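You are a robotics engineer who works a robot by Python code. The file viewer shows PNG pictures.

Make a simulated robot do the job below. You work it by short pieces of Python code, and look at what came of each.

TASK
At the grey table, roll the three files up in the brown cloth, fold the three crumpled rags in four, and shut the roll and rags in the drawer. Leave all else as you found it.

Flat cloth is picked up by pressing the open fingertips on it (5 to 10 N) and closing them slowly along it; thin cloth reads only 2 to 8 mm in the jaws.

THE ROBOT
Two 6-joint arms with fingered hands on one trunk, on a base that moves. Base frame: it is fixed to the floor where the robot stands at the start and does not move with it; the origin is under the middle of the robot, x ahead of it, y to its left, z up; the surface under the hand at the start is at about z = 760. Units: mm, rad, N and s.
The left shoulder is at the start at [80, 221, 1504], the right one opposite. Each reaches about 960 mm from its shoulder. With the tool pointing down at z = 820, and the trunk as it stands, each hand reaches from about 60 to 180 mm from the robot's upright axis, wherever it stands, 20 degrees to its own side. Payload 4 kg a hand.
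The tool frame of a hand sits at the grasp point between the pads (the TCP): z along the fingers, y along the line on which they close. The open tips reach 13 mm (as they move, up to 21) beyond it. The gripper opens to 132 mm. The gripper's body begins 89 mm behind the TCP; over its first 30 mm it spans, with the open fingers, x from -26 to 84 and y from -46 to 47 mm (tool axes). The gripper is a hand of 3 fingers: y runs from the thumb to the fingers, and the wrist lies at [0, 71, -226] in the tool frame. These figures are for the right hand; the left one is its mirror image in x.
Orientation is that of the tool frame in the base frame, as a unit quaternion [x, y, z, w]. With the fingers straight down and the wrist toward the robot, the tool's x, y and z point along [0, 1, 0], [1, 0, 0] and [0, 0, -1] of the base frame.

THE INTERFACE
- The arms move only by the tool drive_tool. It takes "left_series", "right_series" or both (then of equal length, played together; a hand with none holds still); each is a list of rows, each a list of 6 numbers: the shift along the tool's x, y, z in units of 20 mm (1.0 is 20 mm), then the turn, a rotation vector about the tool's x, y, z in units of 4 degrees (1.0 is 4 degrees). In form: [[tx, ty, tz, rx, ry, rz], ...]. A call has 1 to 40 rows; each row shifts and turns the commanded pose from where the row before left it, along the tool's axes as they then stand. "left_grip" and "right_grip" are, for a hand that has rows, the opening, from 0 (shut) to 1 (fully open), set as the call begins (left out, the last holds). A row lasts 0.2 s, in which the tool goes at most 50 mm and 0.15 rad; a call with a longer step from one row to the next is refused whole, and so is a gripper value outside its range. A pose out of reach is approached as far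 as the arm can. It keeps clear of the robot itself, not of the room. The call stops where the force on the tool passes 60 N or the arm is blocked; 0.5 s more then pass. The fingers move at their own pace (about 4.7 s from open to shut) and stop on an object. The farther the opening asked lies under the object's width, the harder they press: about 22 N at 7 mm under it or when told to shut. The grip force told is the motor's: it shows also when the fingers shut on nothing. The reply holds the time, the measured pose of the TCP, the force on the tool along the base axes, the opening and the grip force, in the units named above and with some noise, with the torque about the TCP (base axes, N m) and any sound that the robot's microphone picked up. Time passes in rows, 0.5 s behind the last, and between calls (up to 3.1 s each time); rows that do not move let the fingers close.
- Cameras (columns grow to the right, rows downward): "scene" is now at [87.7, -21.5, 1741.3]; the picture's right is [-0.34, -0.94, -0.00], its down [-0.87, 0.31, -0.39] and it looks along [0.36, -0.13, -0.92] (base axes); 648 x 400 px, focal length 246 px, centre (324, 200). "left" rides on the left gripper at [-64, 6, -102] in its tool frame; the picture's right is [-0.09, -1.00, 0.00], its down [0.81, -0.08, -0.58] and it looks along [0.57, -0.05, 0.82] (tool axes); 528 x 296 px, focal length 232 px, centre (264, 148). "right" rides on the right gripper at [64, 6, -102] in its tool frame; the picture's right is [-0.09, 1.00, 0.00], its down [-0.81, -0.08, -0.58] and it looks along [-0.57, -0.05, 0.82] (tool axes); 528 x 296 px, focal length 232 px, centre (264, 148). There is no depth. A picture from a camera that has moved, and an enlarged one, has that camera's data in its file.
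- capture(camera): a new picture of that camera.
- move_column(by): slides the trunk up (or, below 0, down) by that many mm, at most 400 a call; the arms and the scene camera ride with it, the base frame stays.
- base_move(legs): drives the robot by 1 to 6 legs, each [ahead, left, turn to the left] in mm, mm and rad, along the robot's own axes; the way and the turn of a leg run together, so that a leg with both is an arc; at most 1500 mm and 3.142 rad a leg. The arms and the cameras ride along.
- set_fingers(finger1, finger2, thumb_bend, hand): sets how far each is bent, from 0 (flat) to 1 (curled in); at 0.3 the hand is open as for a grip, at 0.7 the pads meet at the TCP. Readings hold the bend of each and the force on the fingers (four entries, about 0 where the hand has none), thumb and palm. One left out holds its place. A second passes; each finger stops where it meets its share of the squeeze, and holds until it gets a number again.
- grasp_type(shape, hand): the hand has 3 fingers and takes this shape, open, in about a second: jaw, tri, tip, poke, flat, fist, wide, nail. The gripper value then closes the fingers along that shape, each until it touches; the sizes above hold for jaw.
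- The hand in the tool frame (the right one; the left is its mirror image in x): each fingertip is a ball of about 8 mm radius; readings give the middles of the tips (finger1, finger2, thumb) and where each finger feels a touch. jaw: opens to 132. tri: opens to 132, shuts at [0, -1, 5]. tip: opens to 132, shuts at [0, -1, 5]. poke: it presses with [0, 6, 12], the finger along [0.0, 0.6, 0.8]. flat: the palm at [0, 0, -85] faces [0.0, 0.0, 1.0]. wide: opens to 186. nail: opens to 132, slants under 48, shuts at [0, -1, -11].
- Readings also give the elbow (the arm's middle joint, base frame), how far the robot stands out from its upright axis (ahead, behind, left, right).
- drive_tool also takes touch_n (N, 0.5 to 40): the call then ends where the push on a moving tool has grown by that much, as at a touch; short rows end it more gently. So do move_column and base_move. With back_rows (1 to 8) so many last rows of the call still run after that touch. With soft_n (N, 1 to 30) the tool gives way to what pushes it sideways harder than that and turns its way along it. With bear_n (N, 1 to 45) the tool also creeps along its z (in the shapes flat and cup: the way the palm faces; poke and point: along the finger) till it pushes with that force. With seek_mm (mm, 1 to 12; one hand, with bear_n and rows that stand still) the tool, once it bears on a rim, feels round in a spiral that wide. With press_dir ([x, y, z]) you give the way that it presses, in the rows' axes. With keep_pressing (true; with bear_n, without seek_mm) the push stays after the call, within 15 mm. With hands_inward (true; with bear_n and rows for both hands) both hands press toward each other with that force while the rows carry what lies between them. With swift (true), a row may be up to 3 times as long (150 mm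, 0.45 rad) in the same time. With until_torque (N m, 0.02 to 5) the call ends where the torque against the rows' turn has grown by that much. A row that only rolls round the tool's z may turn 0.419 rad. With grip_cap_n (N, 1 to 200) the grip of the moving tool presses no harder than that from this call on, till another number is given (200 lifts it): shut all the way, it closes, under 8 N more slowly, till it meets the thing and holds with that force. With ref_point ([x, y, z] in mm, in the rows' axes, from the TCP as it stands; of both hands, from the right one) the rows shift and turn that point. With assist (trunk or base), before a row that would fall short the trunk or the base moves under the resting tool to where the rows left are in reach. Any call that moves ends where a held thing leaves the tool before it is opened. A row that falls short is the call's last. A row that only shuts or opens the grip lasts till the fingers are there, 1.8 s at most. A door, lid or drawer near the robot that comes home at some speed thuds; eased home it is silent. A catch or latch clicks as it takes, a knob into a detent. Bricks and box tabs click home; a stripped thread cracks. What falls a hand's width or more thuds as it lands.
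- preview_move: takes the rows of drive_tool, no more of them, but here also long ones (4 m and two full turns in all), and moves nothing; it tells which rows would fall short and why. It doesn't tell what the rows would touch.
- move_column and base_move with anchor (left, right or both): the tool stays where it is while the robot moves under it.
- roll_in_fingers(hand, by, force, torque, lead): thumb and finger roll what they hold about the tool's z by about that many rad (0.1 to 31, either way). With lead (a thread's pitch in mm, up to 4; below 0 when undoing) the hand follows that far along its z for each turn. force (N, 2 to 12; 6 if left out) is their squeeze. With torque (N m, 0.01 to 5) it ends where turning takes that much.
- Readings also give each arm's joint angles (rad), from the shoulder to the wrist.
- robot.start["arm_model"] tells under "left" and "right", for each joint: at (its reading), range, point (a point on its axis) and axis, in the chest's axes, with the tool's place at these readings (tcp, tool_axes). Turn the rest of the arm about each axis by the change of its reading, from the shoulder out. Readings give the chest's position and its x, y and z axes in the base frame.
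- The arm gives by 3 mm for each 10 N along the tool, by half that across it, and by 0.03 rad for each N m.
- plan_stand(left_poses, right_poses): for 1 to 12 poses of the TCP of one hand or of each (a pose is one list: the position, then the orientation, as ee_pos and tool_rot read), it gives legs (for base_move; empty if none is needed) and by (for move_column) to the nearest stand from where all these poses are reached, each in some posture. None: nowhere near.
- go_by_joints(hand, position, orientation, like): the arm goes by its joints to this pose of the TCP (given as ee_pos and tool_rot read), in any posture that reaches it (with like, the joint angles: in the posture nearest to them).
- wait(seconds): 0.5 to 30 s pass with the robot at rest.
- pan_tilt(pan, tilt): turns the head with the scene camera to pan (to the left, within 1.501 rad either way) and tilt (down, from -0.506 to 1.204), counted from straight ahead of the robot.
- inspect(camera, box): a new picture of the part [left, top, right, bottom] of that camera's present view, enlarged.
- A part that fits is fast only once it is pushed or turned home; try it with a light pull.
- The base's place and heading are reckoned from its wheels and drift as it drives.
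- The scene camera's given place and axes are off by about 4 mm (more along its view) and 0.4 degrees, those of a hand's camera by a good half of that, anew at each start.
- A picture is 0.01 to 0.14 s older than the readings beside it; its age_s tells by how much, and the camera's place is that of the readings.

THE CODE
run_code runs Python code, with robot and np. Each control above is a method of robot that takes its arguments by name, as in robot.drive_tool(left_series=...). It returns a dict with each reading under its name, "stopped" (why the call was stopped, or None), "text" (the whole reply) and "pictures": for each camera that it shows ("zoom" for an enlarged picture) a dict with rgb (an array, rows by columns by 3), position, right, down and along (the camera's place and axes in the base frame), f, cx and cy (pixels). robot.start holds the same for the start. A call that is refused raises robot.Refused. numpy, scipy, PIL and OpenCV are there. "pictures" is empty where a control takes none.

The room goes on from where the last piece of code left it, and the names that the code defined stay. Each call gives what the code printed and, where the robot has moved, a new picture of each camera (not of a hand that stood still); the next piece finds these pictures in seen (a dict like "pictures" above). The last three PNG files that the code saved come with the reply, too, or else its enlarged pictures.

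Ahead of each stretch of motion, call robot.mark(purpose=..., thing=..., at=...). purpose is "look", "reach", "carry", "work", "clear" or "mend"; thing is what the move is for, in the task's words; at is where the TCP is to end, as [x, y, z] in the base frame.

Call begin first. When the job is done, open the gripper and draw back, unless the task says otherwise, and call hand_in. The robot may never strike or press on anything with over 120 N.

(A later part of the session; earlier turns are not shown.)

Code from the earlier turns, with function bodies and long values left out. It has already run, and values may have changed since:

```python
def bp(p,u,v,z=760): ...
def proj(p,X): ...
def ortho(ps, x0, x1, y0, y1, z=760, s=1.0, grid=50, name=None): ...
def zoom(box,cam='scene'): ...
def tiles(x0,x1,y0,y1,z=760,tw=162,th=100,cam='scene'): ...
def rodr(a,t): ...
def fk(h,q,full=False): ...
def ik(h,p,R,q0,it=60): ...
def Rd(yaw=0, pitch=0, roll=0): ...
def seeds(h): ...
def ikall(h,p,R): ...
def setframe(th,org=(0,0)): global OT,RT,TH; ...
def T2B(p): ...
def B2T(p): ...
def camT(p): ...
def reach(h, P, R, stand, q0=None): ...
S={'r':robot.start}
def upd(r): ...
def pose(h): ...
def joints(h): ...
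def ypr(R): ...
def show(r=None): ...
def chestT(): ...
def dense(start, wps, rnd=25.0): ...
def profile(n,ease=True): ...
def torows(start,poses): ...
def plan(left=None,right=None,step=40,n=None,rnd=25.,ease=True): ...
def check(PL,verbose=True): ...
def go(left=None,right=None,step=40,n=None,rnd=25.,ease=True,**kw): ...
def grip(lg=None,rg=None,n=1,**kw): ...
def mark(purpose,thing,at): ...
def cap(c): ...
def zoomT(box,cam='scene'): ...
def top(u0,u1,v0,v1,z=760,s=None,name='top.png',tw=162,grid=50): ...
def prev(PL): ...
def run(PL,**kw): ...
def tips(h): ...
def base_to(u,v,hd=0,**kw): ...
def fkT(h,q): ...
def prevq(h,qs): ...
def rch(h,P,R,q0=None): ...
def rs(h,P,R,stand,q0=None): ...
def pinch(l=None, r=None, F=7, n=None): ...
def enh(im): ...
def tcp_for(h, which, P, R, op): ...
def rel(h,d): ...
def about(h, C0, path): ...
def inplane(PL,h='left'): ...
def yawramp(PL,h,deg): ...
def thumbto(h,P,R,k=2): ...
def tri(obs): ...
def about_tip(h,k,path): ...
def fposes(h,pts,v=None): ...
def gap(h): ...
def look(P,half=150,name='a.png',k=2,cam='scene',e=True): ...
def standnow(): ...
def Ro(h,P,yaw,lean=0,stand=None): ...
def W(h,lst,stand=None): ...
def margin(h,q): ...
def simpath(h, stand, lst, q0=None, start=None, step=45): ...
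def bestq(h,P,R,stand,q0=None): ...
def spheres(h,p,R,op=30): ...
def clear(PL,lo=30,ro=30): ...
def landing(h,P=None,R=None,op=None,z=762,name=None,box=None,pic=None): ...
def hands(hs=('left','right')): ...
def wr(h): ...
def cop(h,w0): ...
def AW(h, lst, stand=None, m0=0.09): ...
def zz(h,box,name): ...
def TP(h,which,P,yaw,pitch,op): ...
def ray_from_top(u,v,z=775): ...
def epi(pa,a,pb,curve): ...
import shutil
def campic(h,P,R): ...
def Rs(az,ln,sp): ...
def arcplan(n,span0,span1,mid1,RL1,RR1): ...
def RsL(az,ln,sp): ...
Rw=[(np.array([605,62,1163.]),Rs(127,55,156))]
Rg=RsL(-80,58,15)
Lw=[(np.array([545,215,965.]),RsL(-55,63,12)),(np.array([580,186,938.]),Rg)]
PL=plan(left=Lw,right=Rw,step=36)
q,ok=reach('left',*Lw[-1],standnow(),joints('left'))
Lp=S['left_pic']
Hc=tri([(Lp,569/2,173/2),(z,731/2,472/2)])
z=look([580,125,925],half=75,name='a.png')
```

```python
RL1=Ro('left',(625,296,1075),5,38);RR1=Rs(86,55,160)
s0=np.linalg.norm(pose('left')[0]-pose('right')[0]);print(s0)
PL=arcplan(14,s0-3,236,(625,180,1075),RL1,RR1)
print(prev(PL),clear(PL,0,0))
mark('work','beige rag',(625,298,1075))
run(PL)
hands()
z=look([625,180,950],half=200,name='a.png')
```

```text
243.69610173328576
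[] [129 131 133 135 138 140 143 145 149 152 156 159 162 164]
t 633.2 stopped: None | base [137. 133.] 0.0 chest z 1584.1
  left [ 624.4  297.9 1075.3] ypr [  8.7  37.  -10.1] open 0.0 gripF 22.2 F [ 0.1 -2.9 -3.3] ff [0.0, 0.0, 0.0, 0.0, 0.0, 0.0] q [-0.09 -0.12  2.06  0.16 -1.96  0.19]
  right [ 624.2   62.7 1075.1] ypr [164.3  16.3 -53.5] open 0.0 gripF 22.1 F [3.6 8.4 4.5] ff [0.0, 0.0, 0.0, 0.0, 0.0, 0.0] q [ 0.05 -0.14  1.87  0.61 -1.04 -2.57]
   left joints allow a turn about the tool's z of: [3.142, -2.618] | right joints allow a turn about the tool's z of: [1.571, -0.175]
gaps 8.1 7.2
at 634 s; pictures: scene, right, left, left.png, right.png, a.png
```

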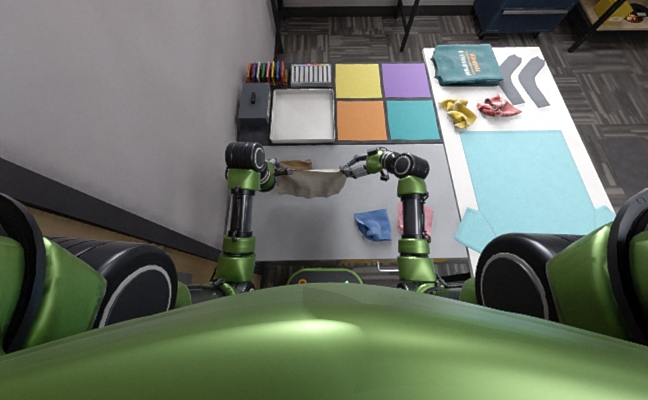

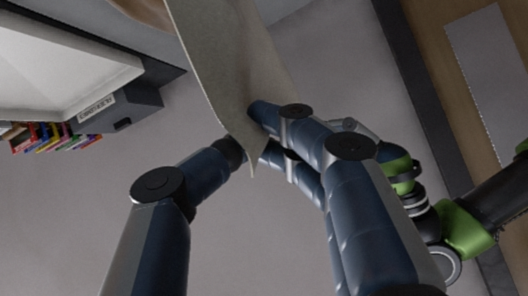

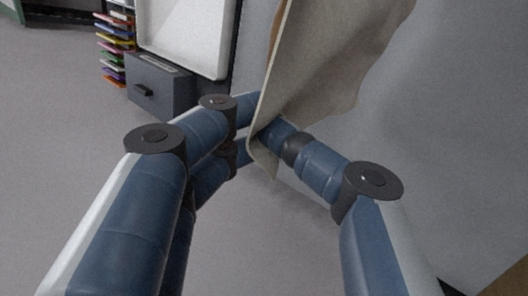

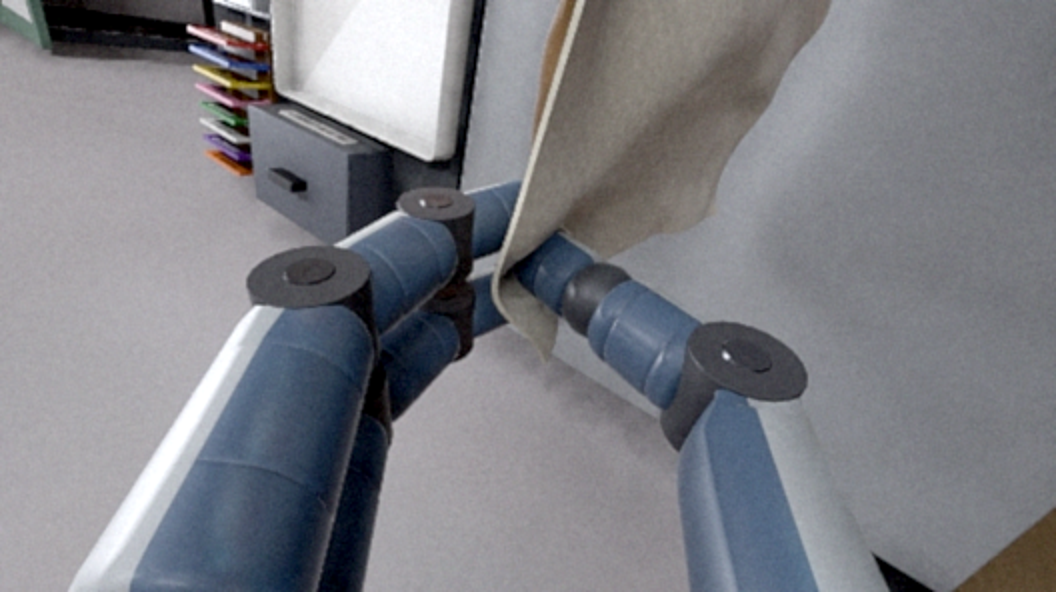

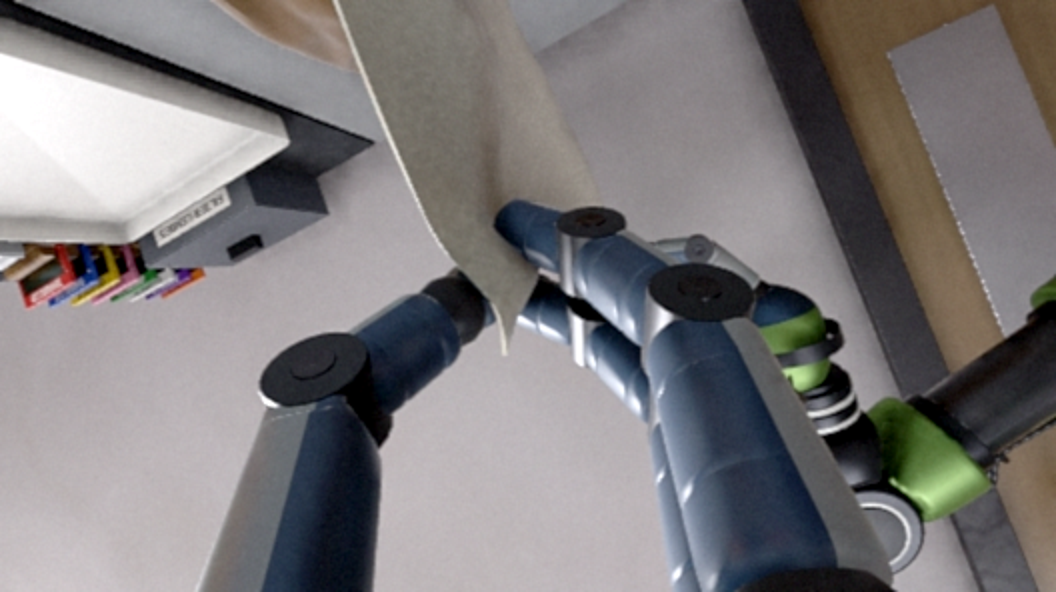

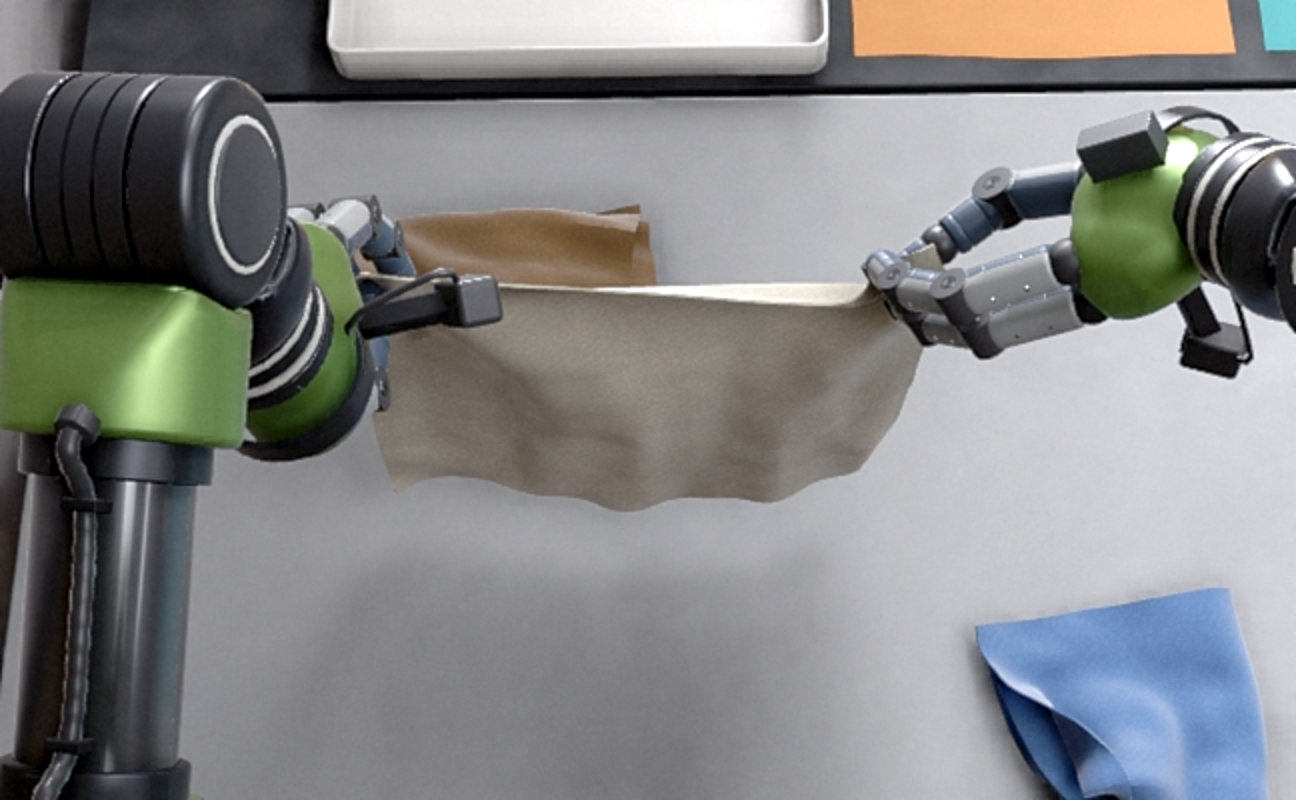

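```python
print('G',tri([(z,395/2,490/2),(S['left_pic'],712/2,215/2)]))
U,V,_=standnow()
for cz in (1544,1520):
    st=(U,V,cz);ql=joints('left');qr=joints('right');print(cz)
    for (u,zz_),ll,(az,ln,sp) in zip(((605,1035),(560,1010),(505,975),(450,925),(410,885),(465,865),(525,830),(565,800),(570,783)),(40,36,30,24,16,14,12,10,8),((86,55,160),(86,55,160),(84,55,158),(82,55,152),(80,52,142),(84,48,122),(87,42,104),(90,37,93),(90,35,90))):
        ql,ok=reach('left',(u,298,zz_),Ro('left',(u,298,zz_),5,ll,st),st,ql);qr,ok2=reach('right',(u,62,zz_),Rs(az,ln,sp),st,qr)
        print(u,zz_,ok,np.round(ql,2),round(float(margin('left',ql)),2),ok2,np.round(qr,2),round(float(margin('right',qr)),2))
```

```text
G (array([640.5, 335.7, 799.6]), [0.4, 0.4])
1544
605 1035 True [-0.09 -0.19  2.11  0.16 -1.92  0.18] 0.09 True [ 0.06 -0.19  1.91  0.61 -1.04 -2.57] 0.19
560 1010 True [-0.1  -0.28  2.14  0.17 -1.92  0.19] 0.09 True [ 0.07 -0.31  1.94  0.65 -0.97 -2.65] 0.07
505 975 True [-0.12 -0.38  2.12  0.18 -1.91  0.2 ] 0.0 True [ 0.07 -0.46  1.95  0.67 -0.85 -2.68] 0.05
450 925 True [-0.14 -0.46  2.04  0.19 -1.85  0.2 ] -0.02 True [ 0.05 -0.57  1.88  0.68 -0.7  -2.65] 0.07
410 885 True [-0.16 -0.46  1.93  0.2  -1.88  0.24] -0.04 True [-0.08 -0.63  1.83  0.41 -0.59 -2.24] 0.2
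465 865 True [-0.15 -0.29  1.75  0.17 -1.9   0.23] 0.09 True [-0.13 -0.43  1.73  0.15 -0.92 -1.82] 0.25
525 830 True [-0.13 -0.09  1.47  0.15 -1.85  0.2 ] 0.15 True [-0.17 -0.18  1.49  0.02 -1.15 -1.54] 0.29
565 800 True [-0.12  0.08  1.19  0.14 -1.78  0.18] 0.23 True [-0.2   0.    1.23 -0.06 -1.22 -1.39] 0.38
570 783 True [-0.12  0.14  1.05  0.14 -1.74  0.18] 0.27 True [-0.21  0.06  1.13 -0.09 -1.2  -1.32] 0.44
1520
605 1035 True [-0.09 -0.17  2.17  0.16 -1.99  0.19] 0.02 True [ 0.06 -0.18  1.98  0.59 -1.1  -2.53] 0.2
560 1010 True [-0.1  -0.27  2.2   0.17 -1.99  0.2 ] 0.02 True [ 0.07 -0.31  2.01  0.63 -1.03 -2.6 ] 0.07
505 975 True [-0.12 -0.37  2.19  0.18 -1.98  0.21] 0.01 True [ 0.07 -0.47  2.03  0.64 -0.9  -2.63] 0.05
450 925 True [-0.14 -0.46  2.12  0.19 -1.92  0.22] -0.02 True [ 0.05 -0.6   1.96  0.63 -0.75 -2.59] 0.07
410 885 True [-0.16 -0.47  2.01  0.2  -1.94  0.25] -0.04 True [-0.08 -0.66  1.91  0.37 -0.65 -2.2 ] 0.2
465 865 True [-0.15 -0.3   1.83  0.18 -1.97  0.24] 0.04 True [-0.13 -0.45  1.82  0.15 -0.98 -1.8 ] 0.25
525 830 True [-0.13 -0.11  1.56  0.16 -1.93  0.21] 0.08 True [-0.17 -0.2   1.58  0.02 -1.22 -1.54] 0.29
565 800 True [-0.12  0.05  1.3   0.14 -1.86  0.19] 0.15 True [-0.2  -0.02  1.34 -0.06 -1.3  -1.4 ] 0.36
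570 783 True [-0.12  0.11  1.17  0.14 -1.82  0.19] 0.18 True [-0.21  0.02  1.25 -0.09 -1.29 -1.33] 0.4
at 634 s; pictures: none, as the robot has not moved
```

```python
mark('work','beige rag',(415,298,885))
upd(robot.move_column(by=-33))
pts=((590,1030),(545,1008),(495,972),(448,925),(415,887))
Lw=[(np.array([u,298,zz_],float),Ro('left',(u,298,zz_),5,ll)) for (u,zz_),ll in zip(pts,(39,35,29,23,17))]
Rw=[(np.array([u,63,zz_+2],float),Rs(*a)) for (u,zz_),a in zip(pts,((86,55,160),(86,55,160),(84,55,158),(82,55,152),(80,52,143)))]
PL=plan(left=Lw,right=Rw,step=32);print(len(PL['left']),prev(PL),[round(np.linalg.norm(a[0]-b[0])) for a,b in zip(PL['left'],PL['right'])],[round(a[0][0]-b[0][0]) for a,b in zip(PL['left'],PL['right'])])
run(PL)
hands()
z=look([520,180,790],half=220,name='a.png')
```

```text
11 [] [235, 235, 235, 235, 235, 235, 235, 235, 235, 235, 235] [1, 2, 3, 4, 5, 5, 6, 6, 4, 1, 0]
t 638.5 stopped: None | base [137. 133.] 0.0 chest z 1551.3
  left [414.2 298.8 886.2] ypr [ 5.6 15.9 -6. ] open 0.0 gripF 22.1 F [-0.6 -2.3 -1.6] ff [0.0, 0.0, 0.1, 0.0, 0.0, 0.0] q [-0.15 -0.46  1.92  0.19 -1.84  0.22]
  right [414.4  63.5 888.8] ypr [145.1  28.5 -45.5] open 0.0 gripF 21.8 F [2.7 8.1 4.3] ff [0.0, 0.0, 0.1, 0.0, 0.0, 0.0] q [-0.1  -0.62  1.81  0.4  -0.58 -2.24]
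   left joints allow a turn about the tool's z of: [3.316, -2.618] | right joints allow a turn about the tool's z of: [2.443, -0.175]
gaps 8.1 6.8
at 639 s; pictures: scene, right, left, left.png, right.png, a.png
```

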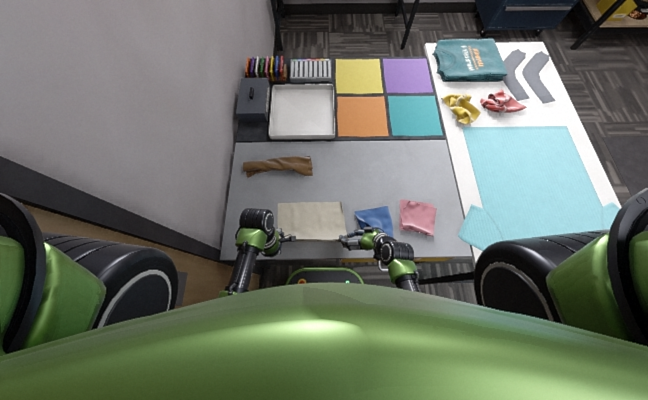

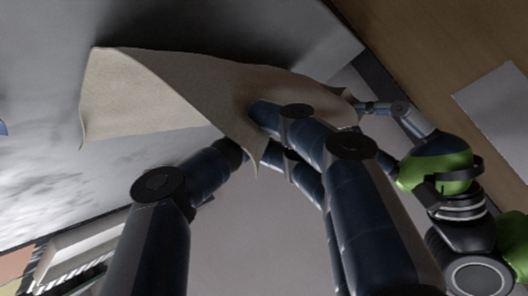

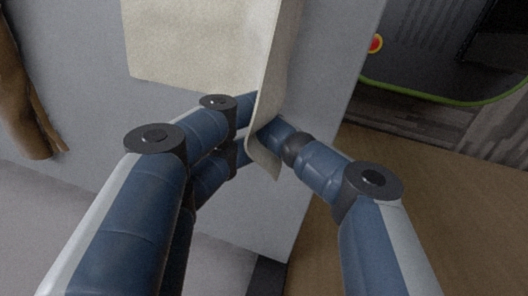

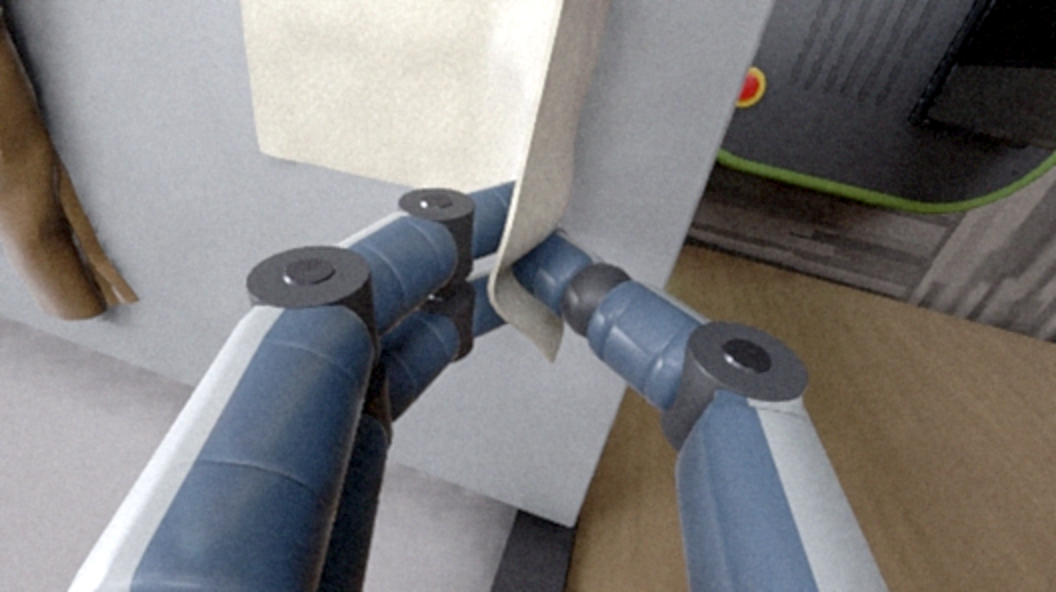

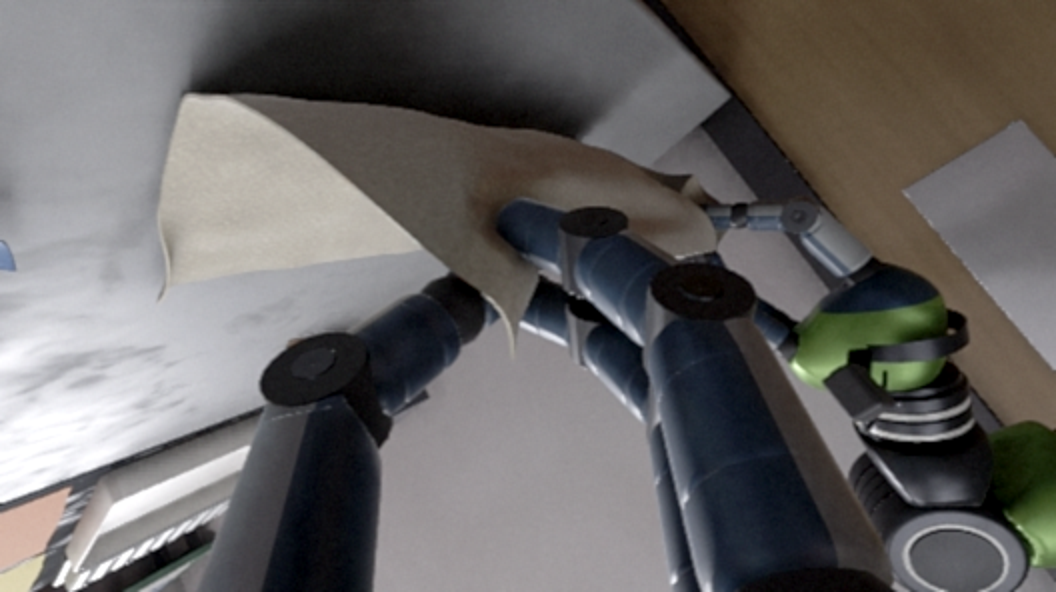

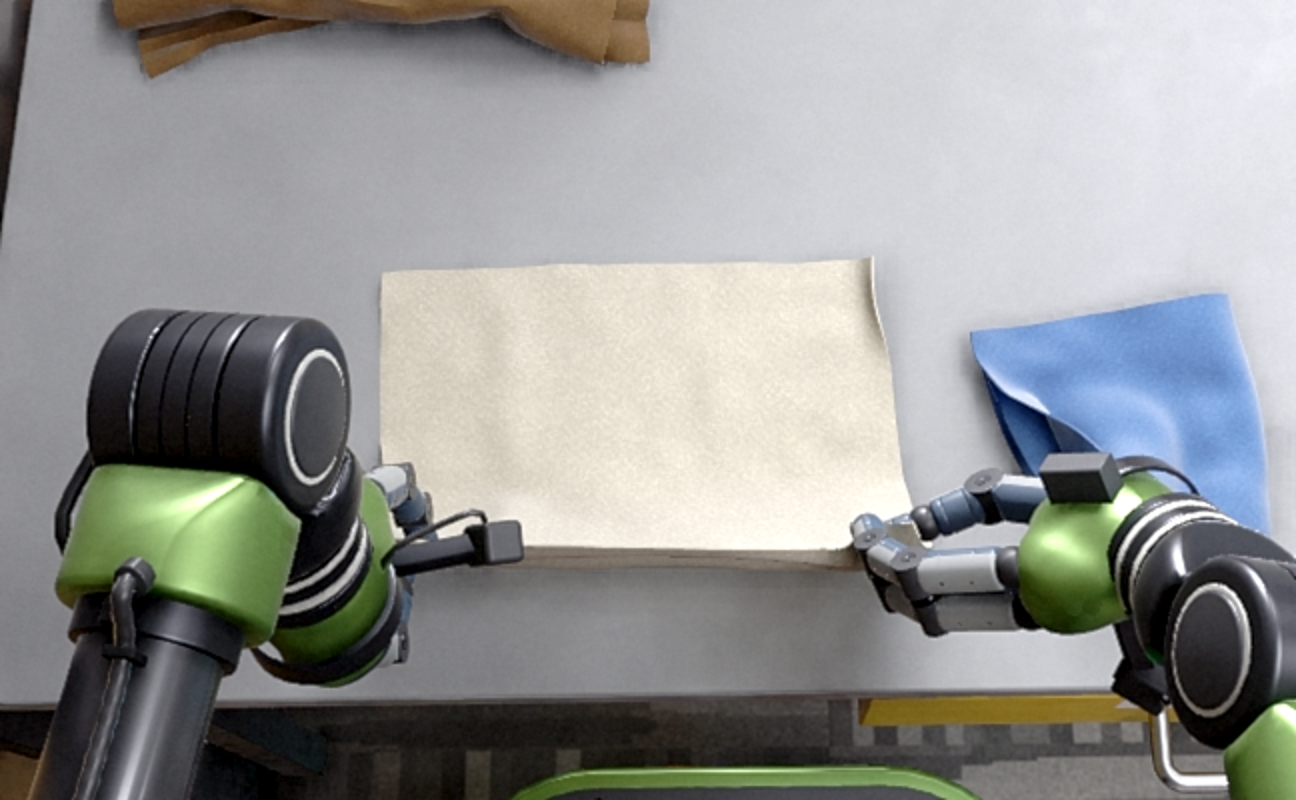

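```python
print('G',np.round(bp(z,382/2,273/2,762)),np.round(bp(S['left_pic'],260/2,150/2,762)),'E',np.round(bp(z,872/2,258/2,768)),'right edge',np.round(bp(z,900/2,470/2,763)),'left edge',np.round(bp(z,380/2,440/2,763)),'mid',np.round(bp(z,620/2,263/2,762)))
z2=look([414,60,889],half=45,name='a.png')
z3=look([414,300,886],half=45,name='b.png')
```

```text
G [606. 339. 762.] [608. 337. 762.] E [613.  54. 768.] right edge [488.  42. 763.] left edge [506. 333. 763.] mid [612. 201. 762.]
at 639 s; pictures: a.png, b.png
```

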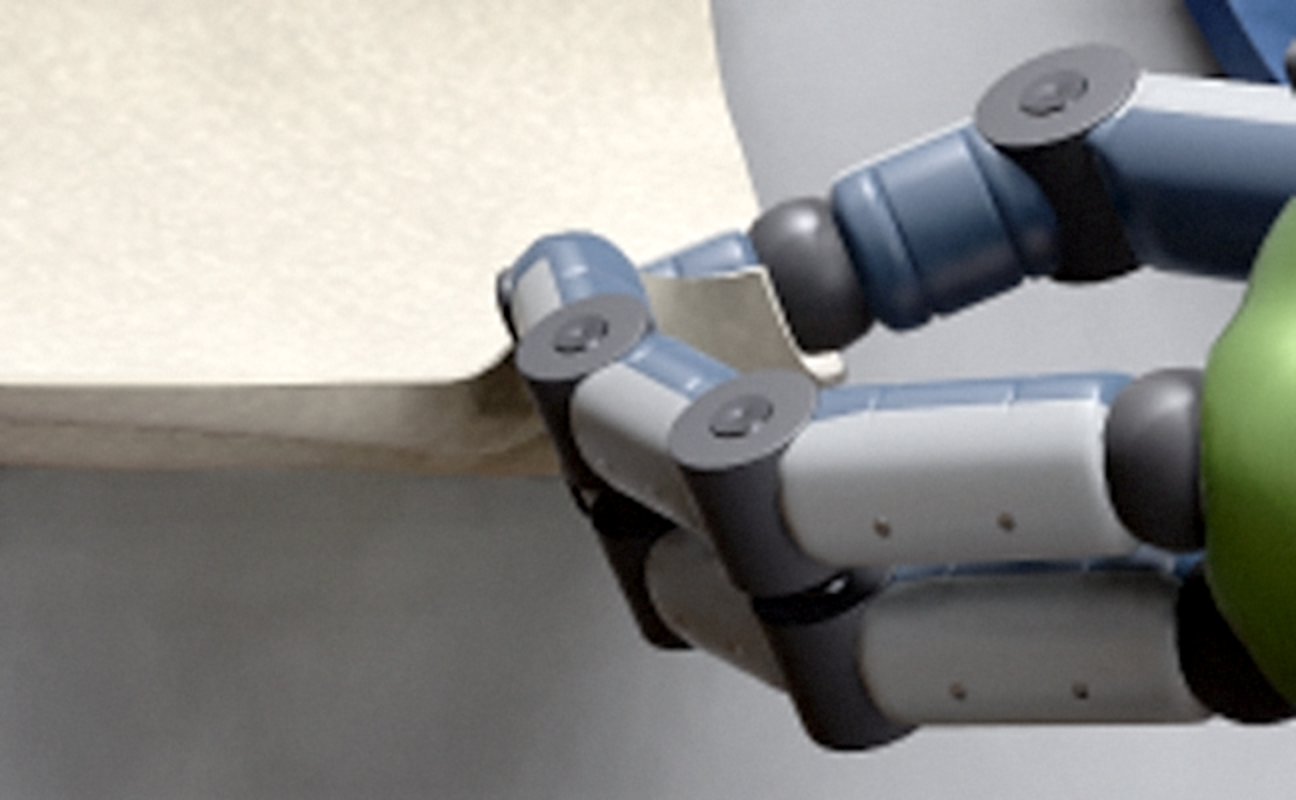

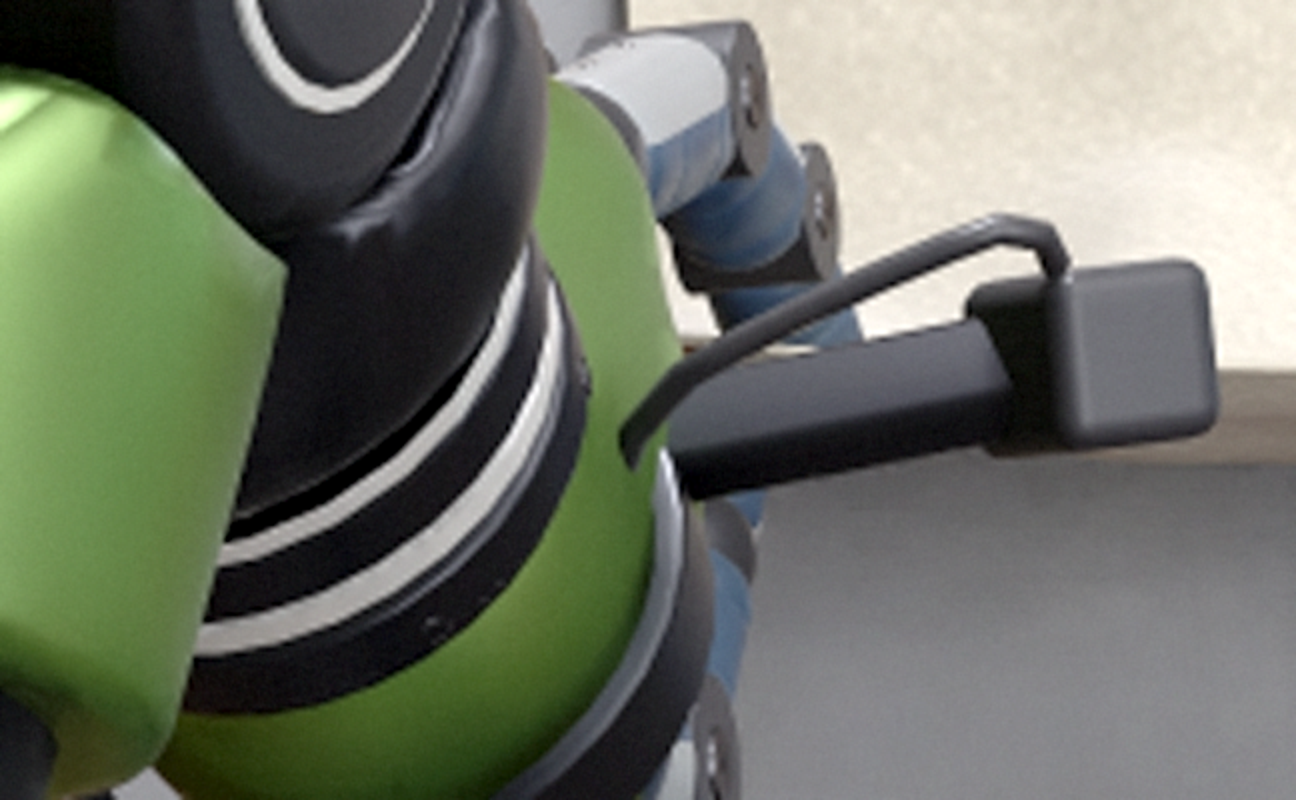

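```python
lp=((462,300,870),(520,302,840),(565,303,810),(580,304,797))
rp=((466,65,874),(528,67,844),(577,69,813),(594,71,799))
Lw=[(np.array(p,float),Ro('left',p,yw,ll)) for p,yw,ll in zip(lp,(5,4,3,3),(14,10,5,3))]
Rw=[(np.array(p,float),Rs(*a)) for p,a in zip(rp,((84,49,126),(88,43,108),(91,38,95),(92,36,90)))]
PL=plan(left=Lw,right=Rw,step=30);print(len(PL['left']),prev(PL),[round(np.linalg.norm(a[0]-b[0])) for a,b in zip(PL['left'],PL['right'])],[round(a[0][0]-b[0][0]) for a,b in zip(PL['left'],PL['right'])])
```

```text
11 [] [235, 235, 235, 235, 235, 235, 235, 235, 234, 234, 233] [0, 1, 3, 3, 2, 0, -2, -6, -10, -13, -14]
at 639 s; pictures: scene
```

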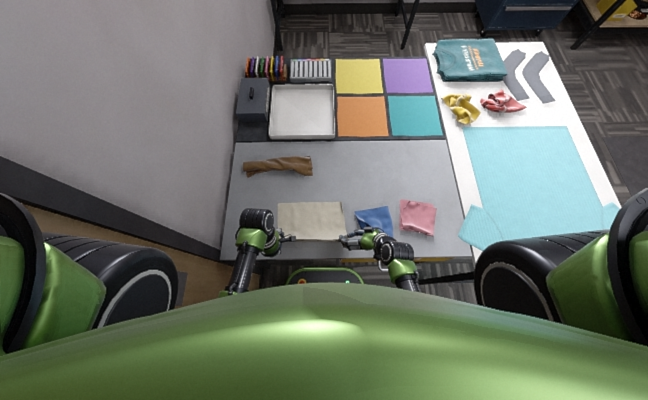

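```python
mark('work','beige rag',(580,304,797))
run(PL)
hands()
z=look([540,190,780],half=190,name='a.png')
```

```text
t 642.0 stopped: None | base [137. 133.] 0.0 chest z 1551.3
  left [580.2 303.5 797. ] ypr [ 3.   3.  -0.7] open 0.0 gripF 21.7 F [-1.4 -1.2 -1.3] ff [0.0, 0.0, 0.0, 0.1, 0.0, 0.1] q [-0.11  0.23  0.95  0.11 -1.81  0.15]
  right [594.6  71.3 798.4] ypr [91.9 36.   0.1] open 0.0 gripF 22.3 F [2.4 7.6 3.5] ff [0.0, 0.1, 0.0, 0.1, 0.1, 0.0] q [-0.22  0.12  1.07 -0.07 -1.21 -1.36]
   left joints allow a turn about the tool's z of: [3.142, -2.793] | right joints allow a turn about the tool's z of: [1.222, -1.222]
gaps 8.1 7.3
at 642 s; pictures: scene, right, left, left.png, right.png, a.png
```

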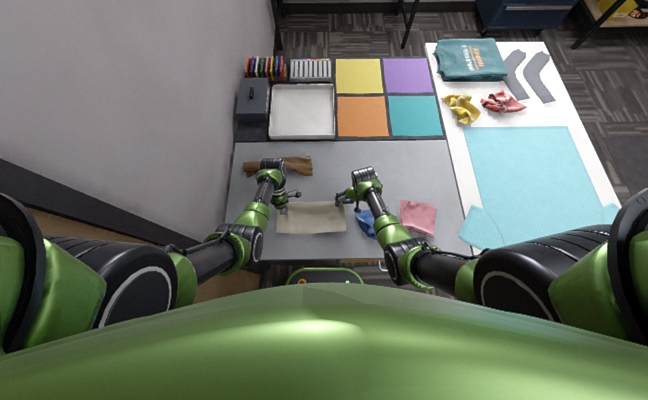

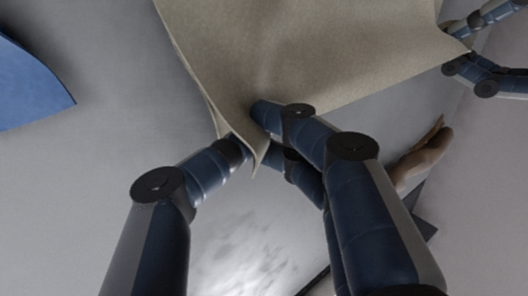

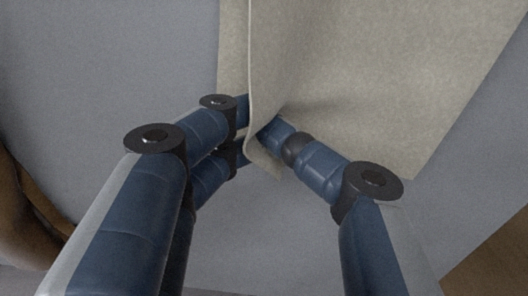

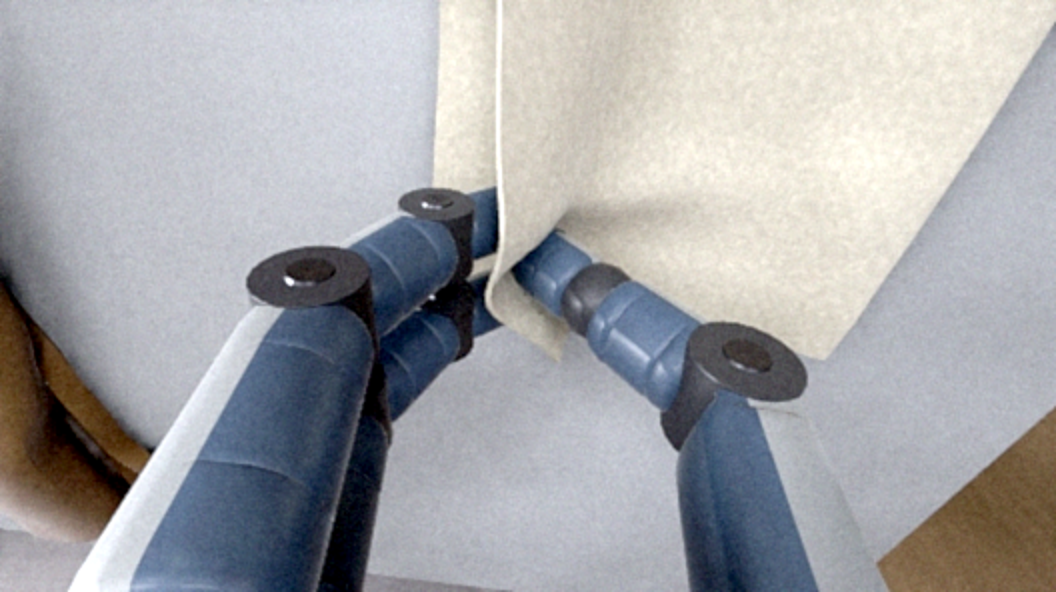

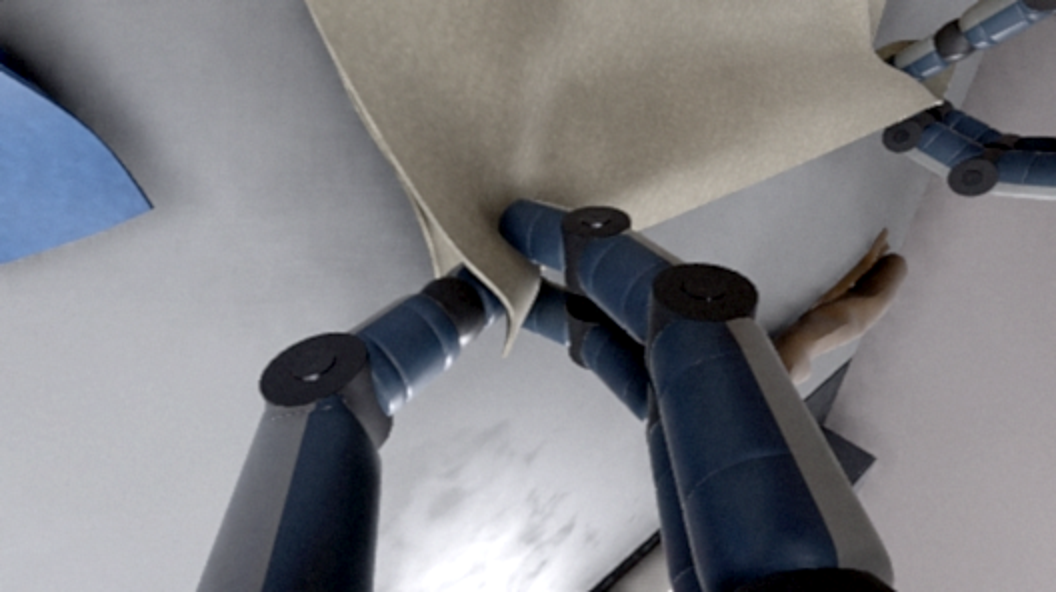

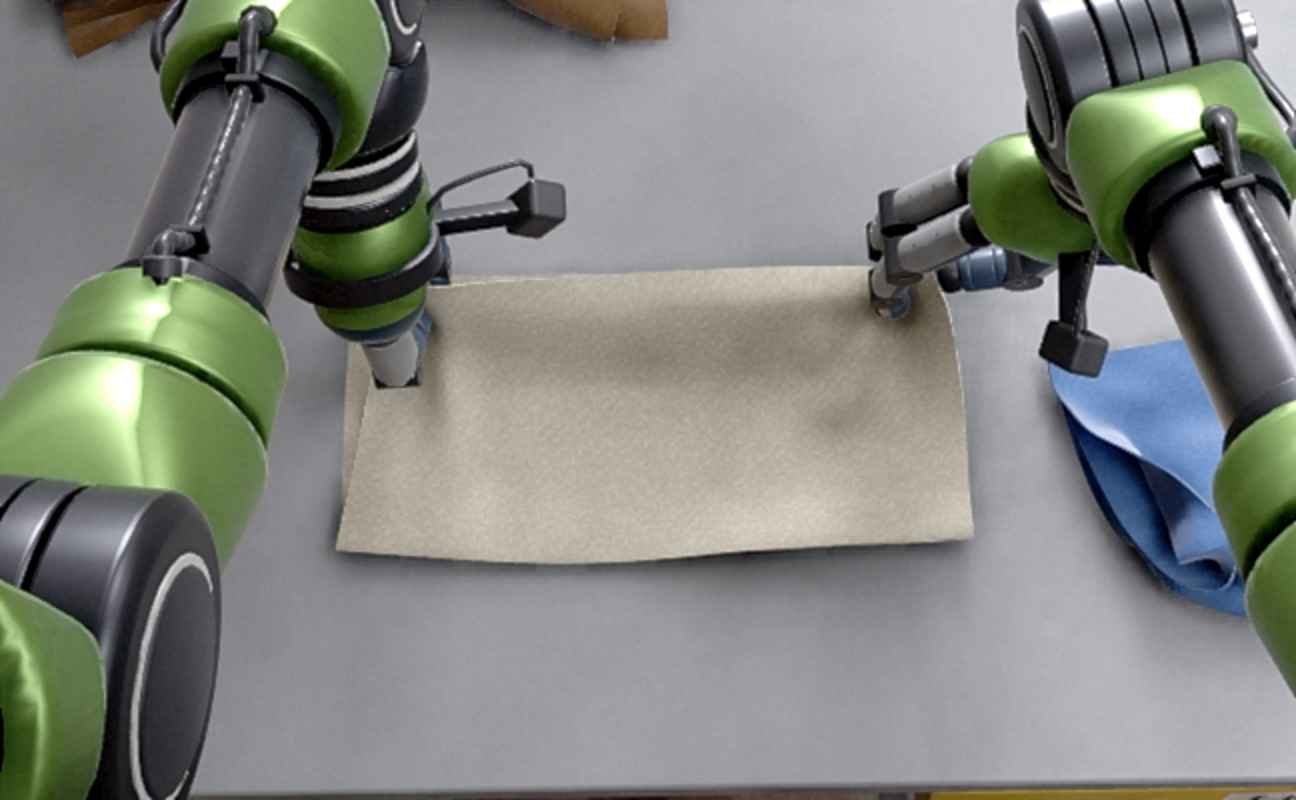

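```python
Lp=S['left_pic']
print('bottom edge',np.round(bp(Lp,439/2,20/2,762)),np.round(bp(Lp,434/2,170/2,762)))
print('top edge',epi(Lp,(499,20),z,[(432,287),(560,278),(700,270)]))
print('fold',np.round(bp(z,336/2,550/2,772)),np.round(bp(z,600/2,564/2,772)),np.round(bp(z,973/2,540/2,772)))
print('top edge right',epi(S['right_pic'],(640,228),z,[(600,274),(700,270),(865,266)]))
```

```text
bottom edge [612. 254. 762.] [612. 294. 762.]
top edge (array([592.2, 248.1, 810. ]), [0.1, 0.1])
fold [473. 335. 772.] [466. 212. 772.] [477.  39. 772.]
top edge right (array([609.3, 133.7, 780.7]), [0.0, 0.0])
at 642 s; pictures: none, as the robot has not moved
```

```python
p,R=pose('left');p2,R2=pose('right')
pl=np.array([582,304,783.]);pr=np.array([596,71,789.])
go(left=[(pl,R)],right=[(pr,R2)],n=2)
mark('clear','beige rag',(596,20,830))
d=np.array([1,0.05,0]);y2=R2[:,1]
L=[(pl+d*2.8*i,R) for i in range(1,6)];Rr_=[(pr+y2*2.4*i,R2) for i in range(1,6)]
a=L[-1][0];b=Rr_[-1][0]
L+=[(a+np.array(o),R) for o in ((3,0,3),(6,1,10),(8,3,22),(8,8,38),(6,14,54),(2,20,66))]
Rr_+=[(b+np.array(o),R2) for o in ((0,-9,0),(0,-21,1),(0,-34,5),(0,-44,14),(0,-50,28),(0,-52,42))]
PL={'left':L,'right':Rr_};print(prev(PL))
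run(PL,lg=30,rg=26)
hands()
top(430,660,0,380,z=766,name='top.png',tw=81)
```

```text
t 643.0 stopped: None | base [137. 133.] 0.0 chest z 1551.3
  left [581.6 304.4 783.2] ypr [ 3.   3.  -0.7] open 0.0 gripF 22.0 F [-1.2 -1.6 -0.4] ff [0.0, 0.0, 0.0, 0.1, 0.0, 0.1] q [-0.1   0.26  0.85  0.1  -1.75  0.14]
  right [595.7  70.5 789.1] ypr [91.8 36.   0.2] open 0.0 gripF 21.9 F [2.5 7.8 3.9] ff [0.0, 0.1, 0.0, 0.0, 0.1, 0.0] q [-0.21  0.14  1.02 -0.08 -1.18 -1.36]
   left joints allow a turn about the tool's z of: [3.142, -2.793] | right joints allow a turn about the tool's z of: [1.047, -1.222]
[]
t 645.8 stopped: None | base [137. 133.] 0.0 chest z 1551.3
  left [598.  325.1 848.7] ypr [ 3.   3.  -0.7] open 30.7 gripF 0.1 F [-0.8 -1.7 -1.6] ff [0.0, 0.0, 0.0, 0.1, 0.0, 0.0] q [-0.05  0.2   1.14  0.08 -1.99  0.11]
  right [595.8  28.6 837.6] ypr [91.9 36.   0.1] open 25.6 gripF 0.0 F [3.4 7.5 2.7] ff [0.0, 0.0, 0.0, 0.0, 0.0, 0.0] q [-0.11  0.06  1.28 -0.07 -1.34 -1.48]
   left joints allow a turn about the tool's z of: [3.142, -2.793] | right joints allow a turn about the tool's z of: [4.887, -1.222]
gaps 47.8 43.4
at 646 s; pictures: scene, right, left, left.png, right.png, top.png
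```

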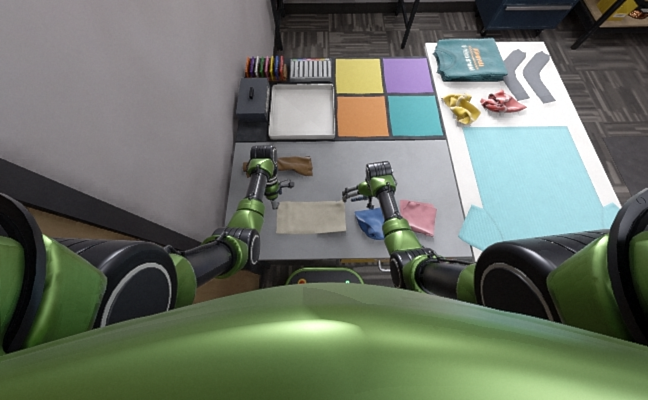

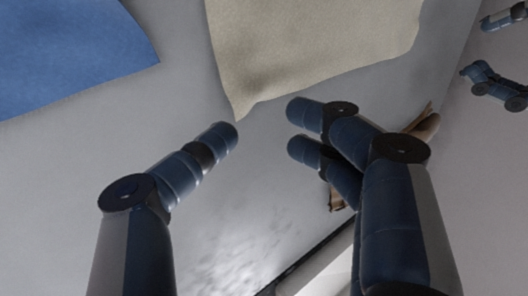

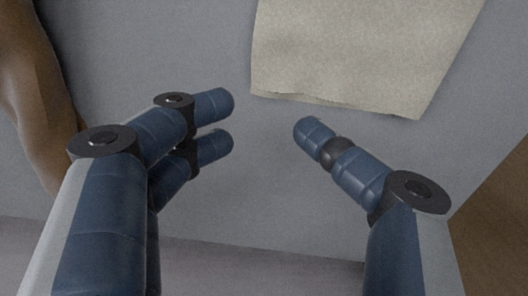

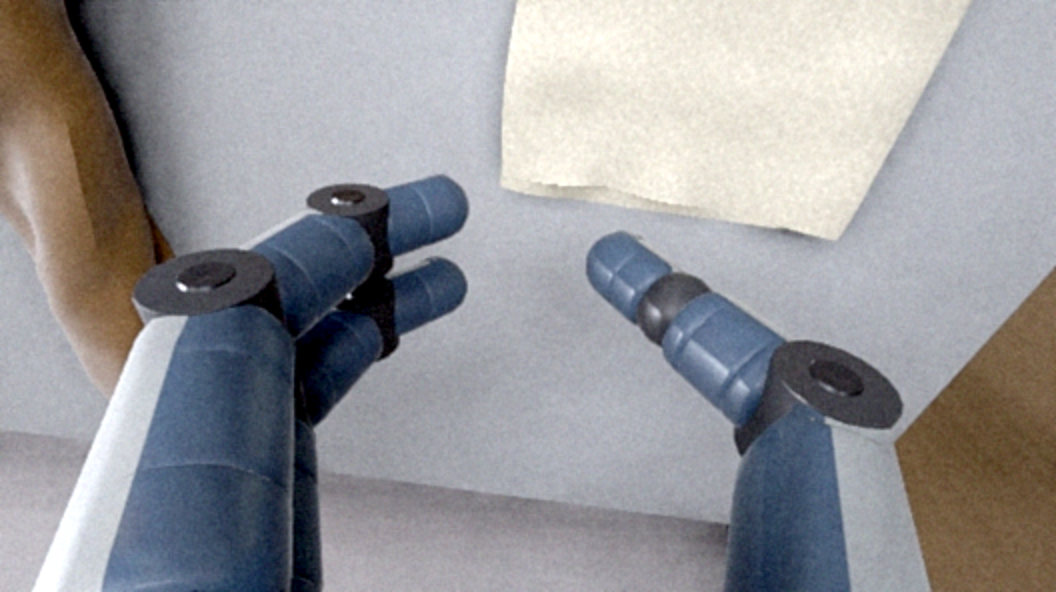

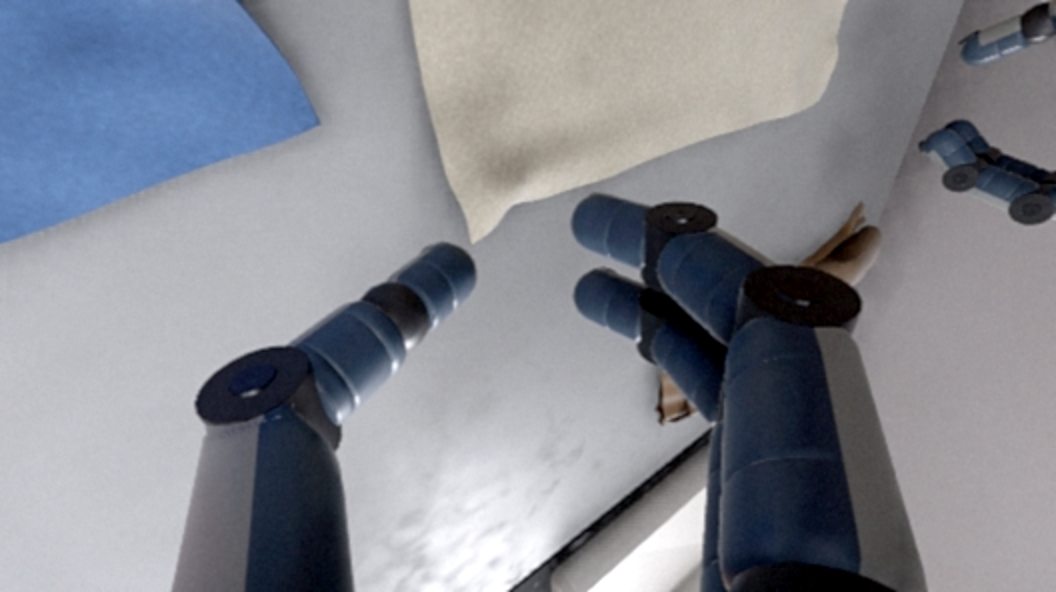

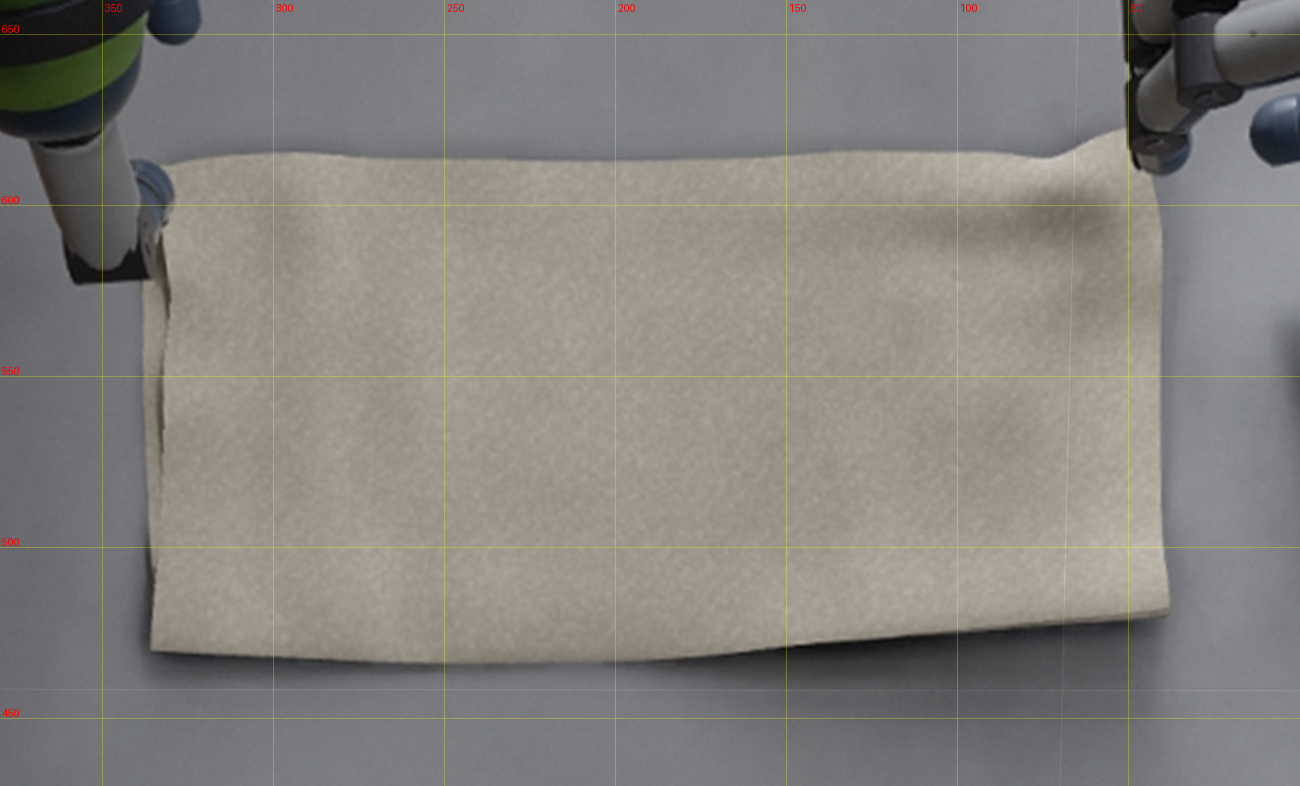

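```python
Cc=np.array([539,188,806.])
Rw=[(np.array([570,100,850.]),Ro('right',(570,100,850),10,16)),(np.array([543,178,828.]),Rd(-72)),(Cc,Rd(-89))]
Lw=AW('left',[(560,370,900,15,15),(520,375,940,15,20)])
PL=plan(left=Lw,right=Rw,step=48);print(len(PL['left']),prev(PL),clear(PL,30,70))
for zt in (778,915):
    q,ok=reach('right',(539,188,zt),Rd(-89),standnow(),np.array([-0.64,0,1.29,0.71,-1.03,1.79]));print(zt,ok,np.round(q,2))
q,ok=reach('right',(539,55,791),Rd(-90,-38),standnow(),q);print(ok,np.round(q,2))
```

```text
l (560, 370, 900, 15) lean 21.0 m 0.12 | l (520, 375, 940, 15) lean 26.0 m 0.11 | 
24 [] [173 171 168 164 161 159 157 140 124 109  97  88  83  81  81  85  92  93
  90  88  88  92  94  95]
778 True [-0.56  0.14  0.99  0.79 -0.89  1.68]
915 True [-0.56  0.    1.57  0.62 -1.23  2.01]
True [ 0.17  0.19  0.62  1.31 -1.54  0.79]
at 646 s; pictures: scene
```

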